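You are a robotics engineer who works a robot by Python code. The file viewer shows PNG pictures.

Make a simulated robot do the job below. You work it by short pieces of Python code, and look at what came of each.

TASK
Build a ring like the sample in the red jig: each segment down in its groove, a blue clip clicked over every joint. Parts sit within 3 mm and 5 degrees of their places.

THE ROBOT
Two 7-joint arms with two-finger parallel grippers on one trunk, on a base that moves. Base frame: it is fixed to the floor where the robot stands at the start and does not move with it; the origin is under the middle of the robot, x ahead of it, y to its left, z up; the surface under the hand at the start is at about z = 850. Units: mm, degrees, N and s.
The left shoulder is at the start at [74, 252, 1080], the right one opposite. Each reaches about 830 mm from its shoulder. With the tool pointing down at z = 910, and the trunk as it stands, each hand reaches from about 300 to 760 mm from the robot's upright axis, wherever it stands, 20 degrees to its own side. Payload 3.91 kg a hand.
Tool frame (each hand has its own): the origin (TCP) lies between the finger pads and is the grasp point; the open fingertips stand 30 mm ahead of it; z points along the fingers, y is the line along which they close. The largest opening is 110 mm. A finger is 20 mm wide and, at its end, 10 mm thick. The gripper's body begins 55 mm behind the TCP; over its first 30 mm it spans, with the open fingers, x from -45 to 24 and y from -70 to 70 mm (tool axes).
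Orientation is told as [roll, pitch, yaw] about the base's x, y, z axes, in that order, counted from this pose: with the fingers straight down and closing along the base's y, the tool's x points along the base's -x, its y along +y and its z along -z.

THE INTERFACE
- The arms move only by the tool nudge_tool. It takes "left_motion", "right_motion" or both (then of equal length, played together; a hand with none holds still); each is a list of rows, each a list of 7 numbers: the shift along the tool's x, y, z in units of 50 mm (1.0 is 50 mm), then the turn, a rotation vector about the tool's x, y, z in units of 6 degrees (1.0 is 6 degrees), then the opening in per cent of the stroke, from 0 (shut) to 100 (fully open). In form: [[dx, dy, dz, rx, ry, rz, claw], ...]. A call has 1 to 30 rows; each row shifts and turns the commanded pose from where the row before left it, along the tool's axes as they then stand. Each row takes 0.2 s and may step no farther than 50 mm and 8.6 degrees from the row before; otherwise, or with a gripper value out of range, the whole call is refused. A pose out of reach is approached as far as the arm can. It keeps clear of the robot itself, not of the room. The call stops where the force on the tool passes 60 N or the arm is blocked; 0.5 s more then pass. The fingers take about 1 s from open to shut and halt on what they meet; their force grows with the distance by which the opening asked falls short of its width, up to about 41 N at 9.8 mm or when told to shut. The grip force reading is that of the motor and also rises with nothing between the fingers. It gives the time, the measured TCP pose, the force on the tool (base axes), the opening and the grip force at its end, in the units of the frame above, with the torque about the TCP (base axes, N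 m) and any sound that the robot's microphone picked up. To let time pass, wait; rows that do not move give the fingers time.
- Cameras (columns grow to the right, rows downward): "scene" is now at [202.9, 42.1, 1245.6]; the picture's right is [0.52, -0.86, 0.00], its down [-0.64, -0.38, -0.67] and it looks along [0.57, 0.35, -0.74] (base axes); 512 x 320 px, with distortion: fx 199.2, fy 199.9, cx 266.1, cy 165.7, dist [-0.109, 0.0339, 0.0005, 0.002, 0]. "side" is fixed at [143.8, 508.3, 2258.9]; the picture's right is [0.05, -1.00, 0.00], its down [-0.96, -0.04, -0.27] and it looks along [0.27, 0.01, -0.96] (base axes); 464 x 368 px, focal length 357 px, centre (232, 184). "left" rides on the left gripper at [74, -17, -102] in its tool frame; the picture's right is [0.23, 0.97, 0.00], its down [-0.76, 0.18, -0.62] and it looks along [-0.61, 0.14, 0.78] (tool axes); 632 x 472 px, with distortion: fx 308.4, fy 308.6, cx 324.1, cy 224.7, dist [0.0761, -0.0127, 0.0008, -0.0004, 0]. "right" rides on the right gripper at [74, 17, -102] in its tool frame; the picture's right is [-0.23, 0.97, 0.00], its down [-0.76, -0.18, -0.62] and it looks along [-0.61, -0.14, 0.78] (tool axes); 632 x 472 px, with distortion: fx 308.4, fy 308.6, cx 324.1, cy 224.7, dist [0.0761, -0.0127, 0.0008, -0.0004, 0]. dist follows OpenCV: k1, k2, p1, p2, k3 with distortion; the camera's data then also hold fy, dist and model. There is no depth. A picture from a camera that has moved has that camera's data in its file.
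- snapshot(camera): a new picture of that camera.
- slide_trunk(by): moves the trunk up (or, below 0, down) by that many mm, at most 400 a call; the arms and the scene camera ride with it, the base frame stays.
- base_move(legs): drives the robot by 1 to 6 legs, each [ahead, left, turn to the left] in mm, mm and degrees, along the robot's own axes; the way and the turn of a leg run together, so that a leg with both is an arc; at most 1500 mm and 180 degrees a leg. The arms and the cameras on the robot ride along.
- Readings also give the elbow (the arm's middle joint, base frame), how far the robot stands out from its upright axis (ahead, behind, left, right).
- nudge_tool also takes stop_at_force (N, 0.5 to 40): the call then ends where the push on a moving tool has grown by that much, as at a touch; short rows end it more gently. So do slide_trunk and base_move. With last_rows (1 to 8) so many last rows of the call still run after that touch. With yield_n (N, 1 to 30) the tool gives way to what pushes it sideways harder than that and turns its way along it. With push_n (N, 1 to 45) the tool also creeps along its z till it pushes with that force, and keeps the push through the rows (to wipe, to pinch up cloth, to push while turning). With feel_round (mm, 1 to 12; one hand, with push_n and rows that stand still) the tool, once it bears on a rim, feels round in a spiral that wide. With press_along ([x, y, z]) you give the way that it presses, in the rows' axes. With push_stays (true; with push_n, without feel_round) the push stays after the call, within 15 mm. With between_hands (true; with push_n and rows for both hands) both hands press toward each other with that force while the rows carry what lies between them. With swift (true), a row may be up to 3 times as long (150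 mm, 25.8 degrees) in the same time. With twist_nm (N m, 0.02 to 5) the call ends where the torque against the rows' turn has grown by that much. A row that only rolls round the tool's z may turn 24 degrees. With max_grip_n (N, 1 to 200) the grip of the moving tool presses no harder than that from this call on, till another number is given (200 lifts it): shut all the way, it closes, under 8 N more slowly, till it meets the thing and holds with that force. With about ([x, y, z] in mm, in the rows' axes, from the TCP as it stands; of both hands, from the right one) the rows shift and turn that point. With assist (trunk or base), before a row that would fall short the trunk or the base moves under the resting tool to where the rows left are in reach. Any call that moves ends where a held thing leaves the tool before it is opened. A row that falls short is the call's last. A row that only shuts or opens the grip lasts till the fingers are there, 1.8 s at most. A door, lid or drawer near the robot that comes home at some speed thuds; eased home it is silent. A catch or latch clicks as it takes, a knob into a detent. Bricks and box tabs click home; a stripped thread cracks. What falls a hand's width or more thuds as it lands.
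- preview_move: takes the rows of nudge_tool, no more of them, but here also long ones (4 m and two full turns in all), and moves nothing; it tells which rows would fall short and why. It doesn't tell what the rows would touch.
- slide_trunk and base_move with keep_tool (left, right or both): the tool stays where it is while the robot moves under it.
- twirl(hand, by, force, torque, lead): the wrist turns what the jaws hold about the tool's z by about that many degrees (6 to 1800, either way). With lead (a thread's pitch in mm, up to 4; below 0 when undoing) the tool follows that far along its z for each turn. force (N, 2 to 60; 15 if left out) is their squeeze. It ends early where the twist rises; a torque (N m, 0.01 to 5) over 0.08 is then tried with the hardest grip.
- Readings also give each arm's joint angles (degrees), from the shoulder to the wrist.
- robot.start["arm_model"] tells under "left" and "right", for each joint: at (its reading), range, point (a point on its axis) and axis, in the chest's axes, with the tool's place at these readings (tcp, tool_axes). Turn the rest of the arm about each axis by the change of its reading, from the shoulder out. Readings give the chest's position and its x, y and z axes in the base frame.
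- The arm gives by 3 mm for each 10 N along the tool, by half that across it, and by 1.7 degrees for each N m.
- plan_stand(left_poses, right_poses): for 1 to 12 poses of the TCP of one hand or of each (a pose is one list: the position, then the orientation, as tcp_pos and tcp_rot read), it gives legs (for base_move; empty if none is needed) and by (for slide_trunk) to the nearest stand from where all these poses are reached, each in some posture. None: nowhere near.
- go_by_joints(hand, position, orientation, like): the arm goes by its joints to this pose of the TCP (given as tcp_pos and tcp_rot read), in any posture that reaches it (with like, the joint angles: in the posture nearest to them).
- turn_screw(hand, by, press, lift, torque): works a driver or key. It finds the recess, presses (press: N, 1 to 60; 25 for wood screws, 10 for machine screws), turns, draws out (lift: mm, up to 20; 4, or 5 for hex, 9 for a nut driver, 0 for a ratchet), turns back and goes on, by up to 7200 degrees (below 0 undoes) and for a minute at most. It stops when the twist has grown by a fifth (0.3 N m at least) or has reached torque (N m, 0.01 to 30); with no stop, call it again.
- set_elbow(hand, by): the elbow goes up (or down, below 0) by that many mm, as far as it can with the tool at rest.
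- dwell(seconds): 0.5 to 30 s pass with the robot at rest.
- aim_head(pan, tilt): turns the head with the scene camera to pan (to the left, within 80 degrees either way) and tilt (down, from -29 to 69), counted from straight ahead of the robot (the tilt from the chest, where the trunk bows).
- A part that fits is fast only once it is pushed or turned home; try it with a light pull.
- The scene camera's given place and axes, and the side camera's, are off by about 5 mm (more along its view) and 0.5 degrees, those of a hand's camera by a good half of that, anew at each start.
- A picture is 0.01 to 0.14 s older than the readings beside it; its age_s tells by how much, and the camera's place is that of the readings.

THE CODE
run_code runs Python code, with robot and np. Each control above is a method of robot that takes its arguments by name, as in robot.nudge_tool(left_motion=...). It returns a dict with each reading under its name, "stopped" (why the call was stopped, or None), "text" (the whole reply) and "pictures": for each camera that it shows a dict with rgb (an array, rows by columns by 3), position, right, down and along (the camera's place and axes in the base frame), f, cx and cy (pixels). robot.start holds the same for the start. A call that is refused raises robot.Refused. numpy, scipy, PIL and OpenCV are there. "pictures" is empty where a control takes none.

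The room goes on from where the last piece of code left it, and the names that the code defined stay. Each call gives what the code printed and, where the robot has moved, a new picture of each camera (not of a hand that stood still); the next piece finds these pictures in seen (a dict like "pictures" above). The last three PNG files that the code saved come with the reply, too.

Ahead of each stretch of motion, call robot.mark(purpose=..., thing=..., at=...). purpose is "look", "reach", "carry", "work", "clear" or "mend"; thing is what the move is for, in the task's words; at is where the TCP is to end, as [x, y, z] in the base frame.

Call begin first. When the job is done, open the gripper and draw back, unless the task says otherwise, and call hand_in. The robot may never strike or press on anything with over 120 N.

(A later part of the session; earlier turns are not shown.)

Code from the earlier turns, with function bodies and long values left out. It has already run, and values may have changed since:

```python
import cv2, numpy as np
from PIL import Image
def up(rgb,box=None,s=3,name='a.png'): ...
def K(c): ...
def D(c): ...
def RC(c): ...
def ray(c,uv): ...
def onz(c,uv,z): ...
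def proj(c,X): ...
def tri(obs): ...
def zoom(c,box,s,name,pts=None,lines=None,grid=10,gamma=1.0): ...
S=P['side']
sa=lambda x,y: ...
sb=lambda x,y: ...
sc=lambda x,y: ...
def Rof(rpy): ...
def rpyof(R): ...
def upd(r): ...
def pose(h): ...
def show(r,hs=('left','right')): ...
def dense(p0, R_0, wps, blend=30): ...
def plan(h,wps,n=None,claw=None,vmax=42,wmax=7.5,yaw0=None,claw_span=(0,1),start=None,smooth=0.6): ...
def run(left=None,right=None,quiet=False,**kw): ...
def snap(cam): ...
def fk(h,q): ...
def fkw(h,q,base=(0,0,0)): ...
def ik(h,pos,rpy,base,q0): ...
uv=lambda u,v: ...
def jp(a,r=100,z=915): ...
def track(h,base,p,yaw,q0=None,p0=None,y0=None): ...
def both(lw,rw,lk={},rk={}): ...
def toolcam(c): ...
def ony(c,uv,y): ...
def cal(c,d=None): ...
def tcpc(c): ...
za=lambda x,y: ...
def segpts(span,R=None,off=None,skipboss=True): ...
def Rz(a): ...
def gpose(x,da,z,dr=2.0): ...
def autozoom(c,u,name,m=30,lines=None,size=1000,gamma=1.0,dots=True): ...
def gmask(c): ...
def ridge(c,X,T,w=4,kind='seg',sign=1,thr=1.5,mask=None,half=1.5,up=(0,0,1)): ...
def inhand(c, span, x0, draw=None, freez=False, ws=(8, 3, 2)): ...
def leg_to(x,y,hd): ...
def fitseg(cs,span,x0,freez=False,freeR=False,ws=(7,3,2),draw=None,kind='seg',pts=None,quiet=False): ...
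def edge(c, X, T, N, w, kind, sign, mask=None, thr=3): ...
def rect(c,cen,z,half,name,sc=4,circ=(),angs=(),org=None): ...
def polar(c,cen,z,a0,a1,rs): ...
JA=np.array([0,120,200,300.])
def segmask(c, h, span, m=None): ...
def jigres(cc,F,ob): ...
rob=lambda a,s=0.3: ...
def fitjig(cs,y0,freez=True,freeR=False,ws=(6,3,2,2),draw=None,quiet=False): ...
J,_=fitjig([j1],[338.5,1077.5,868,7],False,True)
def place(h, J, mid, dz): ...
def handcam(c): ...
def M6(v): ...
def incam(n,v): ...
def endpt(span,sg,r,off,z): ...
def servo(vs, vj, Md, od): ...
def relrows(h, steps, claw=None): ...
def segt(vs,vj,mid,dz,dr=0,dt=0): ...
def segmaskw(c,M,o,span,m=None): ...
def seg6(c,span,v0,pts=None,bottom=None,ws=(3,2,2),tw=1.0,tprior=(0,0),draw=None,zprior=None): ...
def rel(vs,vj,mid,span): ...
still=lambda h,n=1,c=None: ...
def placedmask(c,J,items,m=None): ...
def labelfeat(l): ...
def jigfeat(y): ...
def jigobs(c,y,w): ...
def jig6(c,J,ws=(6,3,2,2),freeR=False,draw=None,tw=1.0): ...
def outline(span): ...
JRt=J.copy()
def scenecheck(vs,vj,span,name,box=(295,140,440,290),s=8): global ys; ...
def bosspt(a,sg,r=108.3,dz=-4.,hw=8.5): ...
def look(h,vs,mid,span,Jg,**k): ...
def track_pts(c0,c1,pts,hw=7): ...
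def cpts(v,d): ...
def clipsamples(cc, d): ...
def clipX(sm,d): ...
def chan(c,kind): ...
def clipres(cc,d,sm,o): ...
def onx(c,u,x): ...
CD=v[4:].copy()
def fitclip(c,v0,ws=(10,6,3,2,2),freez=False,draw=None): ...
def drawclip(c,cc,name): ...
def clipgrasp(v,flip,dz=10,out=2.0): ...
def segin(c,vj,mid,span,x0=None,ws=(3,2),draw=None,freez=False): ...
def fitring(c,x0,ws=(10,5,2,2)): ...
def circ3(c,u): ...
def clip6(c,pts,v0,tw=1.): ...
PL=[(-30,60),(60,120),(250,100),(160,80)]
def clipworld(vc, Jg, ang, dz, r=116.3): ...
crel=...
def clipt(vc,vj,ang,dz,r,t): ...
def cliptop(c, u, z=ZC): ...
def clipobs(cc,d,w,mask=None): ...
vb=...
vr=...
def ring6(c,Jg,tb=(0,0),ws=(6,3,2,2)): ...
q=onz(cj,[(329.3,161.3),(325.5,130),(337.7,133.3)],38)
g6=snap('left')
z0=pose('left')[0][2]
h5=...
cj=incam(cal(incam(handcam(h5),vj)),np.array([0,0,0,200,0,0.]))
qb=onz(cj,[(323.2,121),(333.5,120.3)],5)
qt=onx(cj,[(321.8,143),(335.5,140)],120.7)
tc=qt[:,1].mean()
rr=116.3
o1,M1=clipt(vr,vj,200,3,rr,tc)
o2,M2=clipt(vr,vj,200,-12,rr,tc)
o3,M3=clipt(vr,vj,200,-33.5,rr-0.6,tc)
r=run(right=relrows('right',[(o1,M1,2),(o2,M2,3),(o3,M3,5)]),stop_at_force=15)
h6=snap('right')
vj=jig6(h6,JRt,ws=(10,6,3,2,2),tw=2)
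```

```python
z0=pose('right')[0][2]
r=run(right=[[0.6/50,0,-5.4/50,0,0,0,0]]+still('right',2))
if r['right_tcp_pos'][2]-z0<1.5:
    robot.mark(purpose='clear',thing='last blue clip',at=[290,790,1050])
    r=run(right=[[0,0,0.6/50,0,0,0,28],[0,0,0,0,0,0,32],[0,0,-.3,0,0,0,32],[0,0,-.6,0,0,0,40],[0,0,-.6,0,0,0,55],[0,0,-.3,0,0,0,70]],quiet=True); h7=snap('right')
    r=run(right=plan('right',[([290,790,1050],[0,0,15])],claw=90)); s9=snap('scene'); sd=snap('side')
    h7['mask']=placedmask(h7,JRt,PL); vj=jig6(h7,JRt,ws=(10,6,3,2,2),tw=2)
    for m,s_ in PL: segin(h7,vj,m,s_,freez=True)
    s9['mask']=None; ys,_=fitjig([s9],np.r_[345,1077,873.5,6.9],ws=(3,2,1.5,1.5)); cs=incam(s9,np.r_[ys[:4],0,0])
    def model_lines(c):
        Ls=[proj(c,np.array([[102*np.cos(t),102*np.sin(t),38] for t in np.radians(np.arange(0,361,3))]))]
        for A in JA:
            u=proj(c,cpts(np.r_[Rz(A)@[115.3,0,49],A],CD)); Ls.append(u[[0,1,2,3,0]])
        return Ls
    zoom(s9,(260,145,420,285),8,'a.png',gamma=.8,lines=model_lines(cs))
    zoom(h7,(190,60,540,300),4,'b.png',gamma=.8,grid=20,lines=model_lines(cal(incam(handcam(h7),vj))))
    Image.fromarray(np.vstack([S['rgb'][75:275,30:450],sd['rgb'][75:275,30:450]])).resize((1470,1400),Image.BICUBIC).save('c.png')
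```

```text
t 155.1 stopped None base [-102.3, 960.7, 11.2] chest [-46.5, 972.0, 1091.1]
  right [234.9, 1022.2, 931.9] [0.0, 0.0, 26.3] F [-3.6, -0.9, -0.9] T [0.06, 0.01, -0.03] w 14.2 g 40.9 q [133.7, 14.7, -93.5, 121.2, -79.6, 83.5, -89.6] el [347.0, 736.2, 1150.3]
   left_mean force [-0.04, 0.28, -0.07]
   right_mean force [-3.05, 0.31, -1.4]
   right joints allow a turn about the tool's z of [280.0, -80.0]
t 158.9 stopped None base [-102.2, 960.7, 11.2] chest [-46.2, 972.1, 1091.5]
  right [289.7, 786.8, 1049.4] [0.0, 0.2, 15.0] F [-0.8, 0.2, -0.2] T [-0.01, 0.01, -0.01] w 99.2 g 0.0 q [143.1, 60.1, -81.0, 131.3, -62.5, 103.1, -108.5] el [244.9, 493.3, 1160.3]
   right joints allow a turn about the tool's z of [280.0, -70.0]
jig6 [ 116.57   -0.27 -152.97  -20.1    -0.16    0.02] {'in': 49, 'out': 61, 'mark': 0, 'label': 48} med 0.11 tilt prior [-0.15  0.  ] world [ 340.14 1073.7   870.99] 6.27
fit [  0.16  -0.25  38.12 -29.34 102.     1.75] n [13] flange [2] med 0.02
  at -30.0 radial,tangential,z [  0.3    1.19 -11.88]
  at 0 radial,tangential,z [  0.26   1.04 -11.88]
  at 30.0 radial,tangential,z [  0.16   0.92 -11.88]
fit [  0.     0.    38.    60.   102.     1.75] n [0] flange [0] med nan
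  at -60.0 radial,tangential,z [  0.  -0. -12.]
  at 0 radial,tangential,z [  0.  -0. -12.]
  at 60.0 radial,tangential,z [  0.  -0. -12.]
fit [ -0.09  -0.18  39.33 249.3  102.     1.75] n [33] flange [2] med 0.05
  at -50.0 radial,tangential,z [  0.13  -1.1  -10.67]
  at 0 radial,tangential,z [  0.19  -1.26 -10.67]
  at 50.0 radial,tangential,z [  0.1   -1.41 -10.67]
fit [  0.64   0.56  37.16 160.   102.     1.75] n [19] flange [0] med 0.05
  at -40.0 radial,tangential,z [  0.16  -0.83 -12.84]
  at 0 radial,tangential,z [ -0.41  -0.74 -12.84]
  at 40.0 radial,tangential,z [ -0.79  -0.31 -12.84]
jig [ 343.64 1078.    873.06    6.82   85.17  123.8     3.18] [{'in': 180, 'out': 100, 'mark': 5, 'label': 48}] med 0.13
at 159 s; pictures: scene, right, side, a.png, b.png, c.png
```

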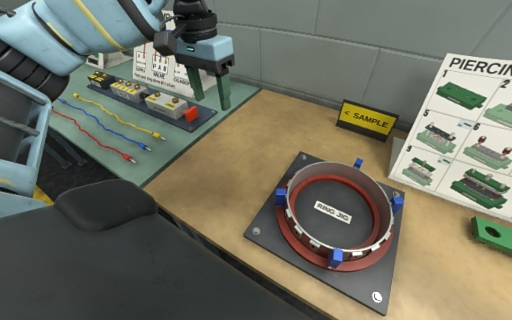

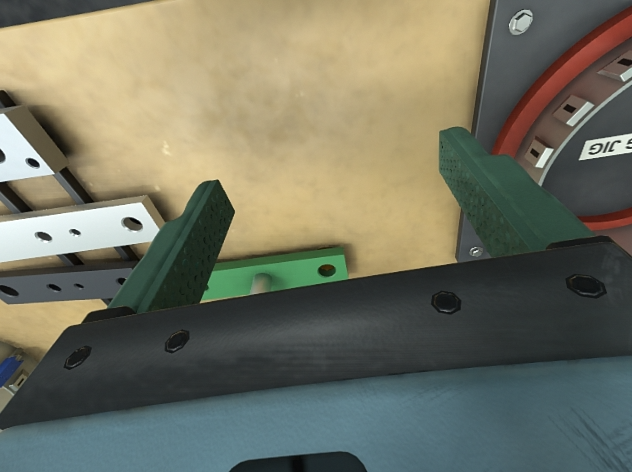

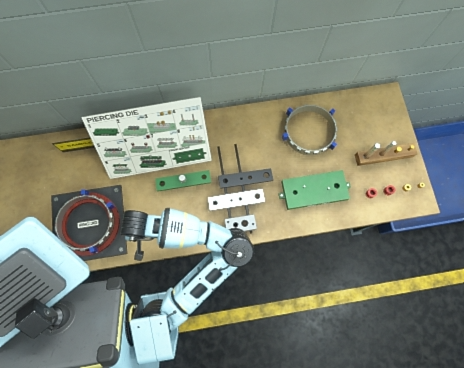

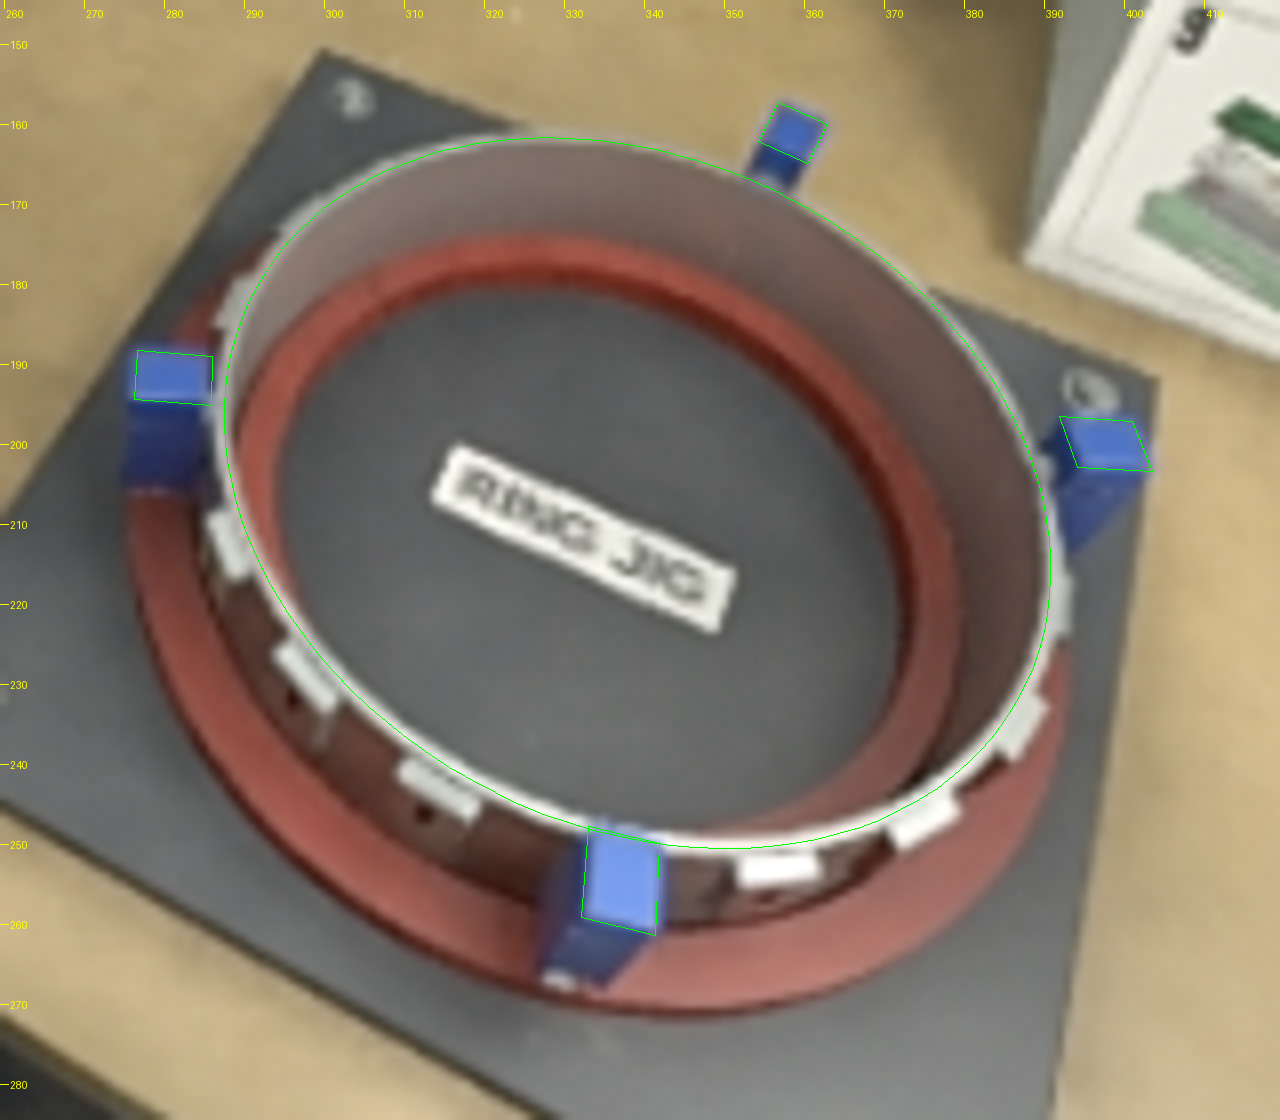

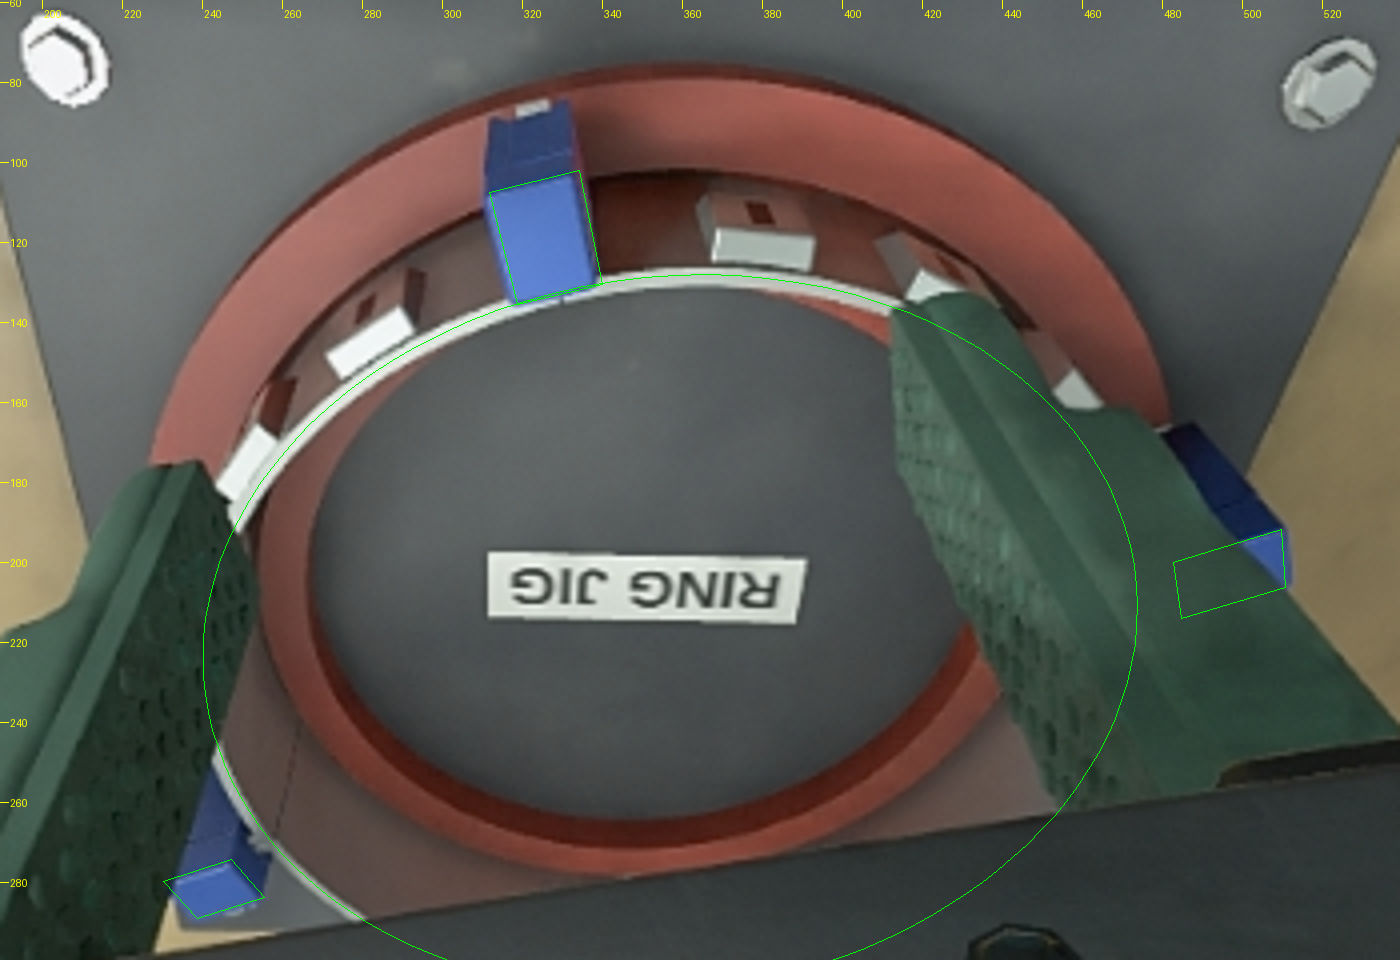

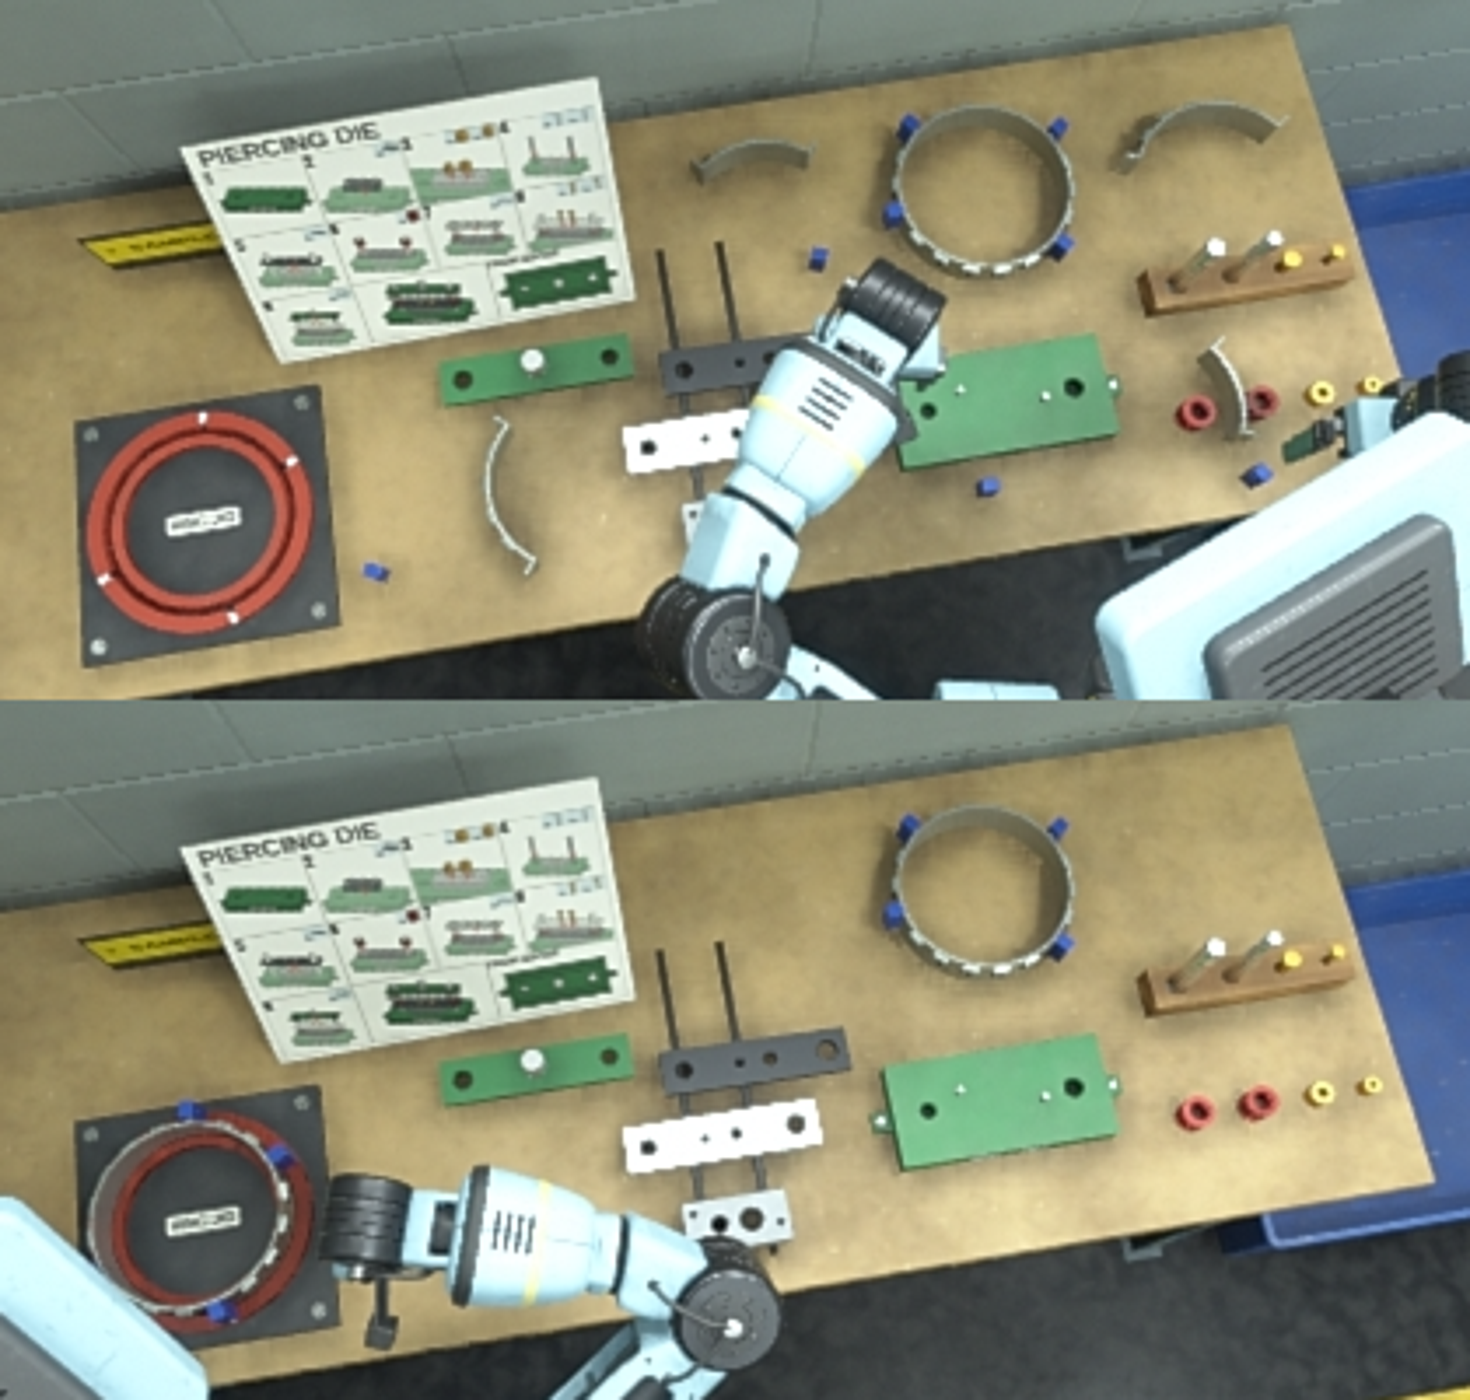

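Request:
hand_in()

```text
Handed in.
```

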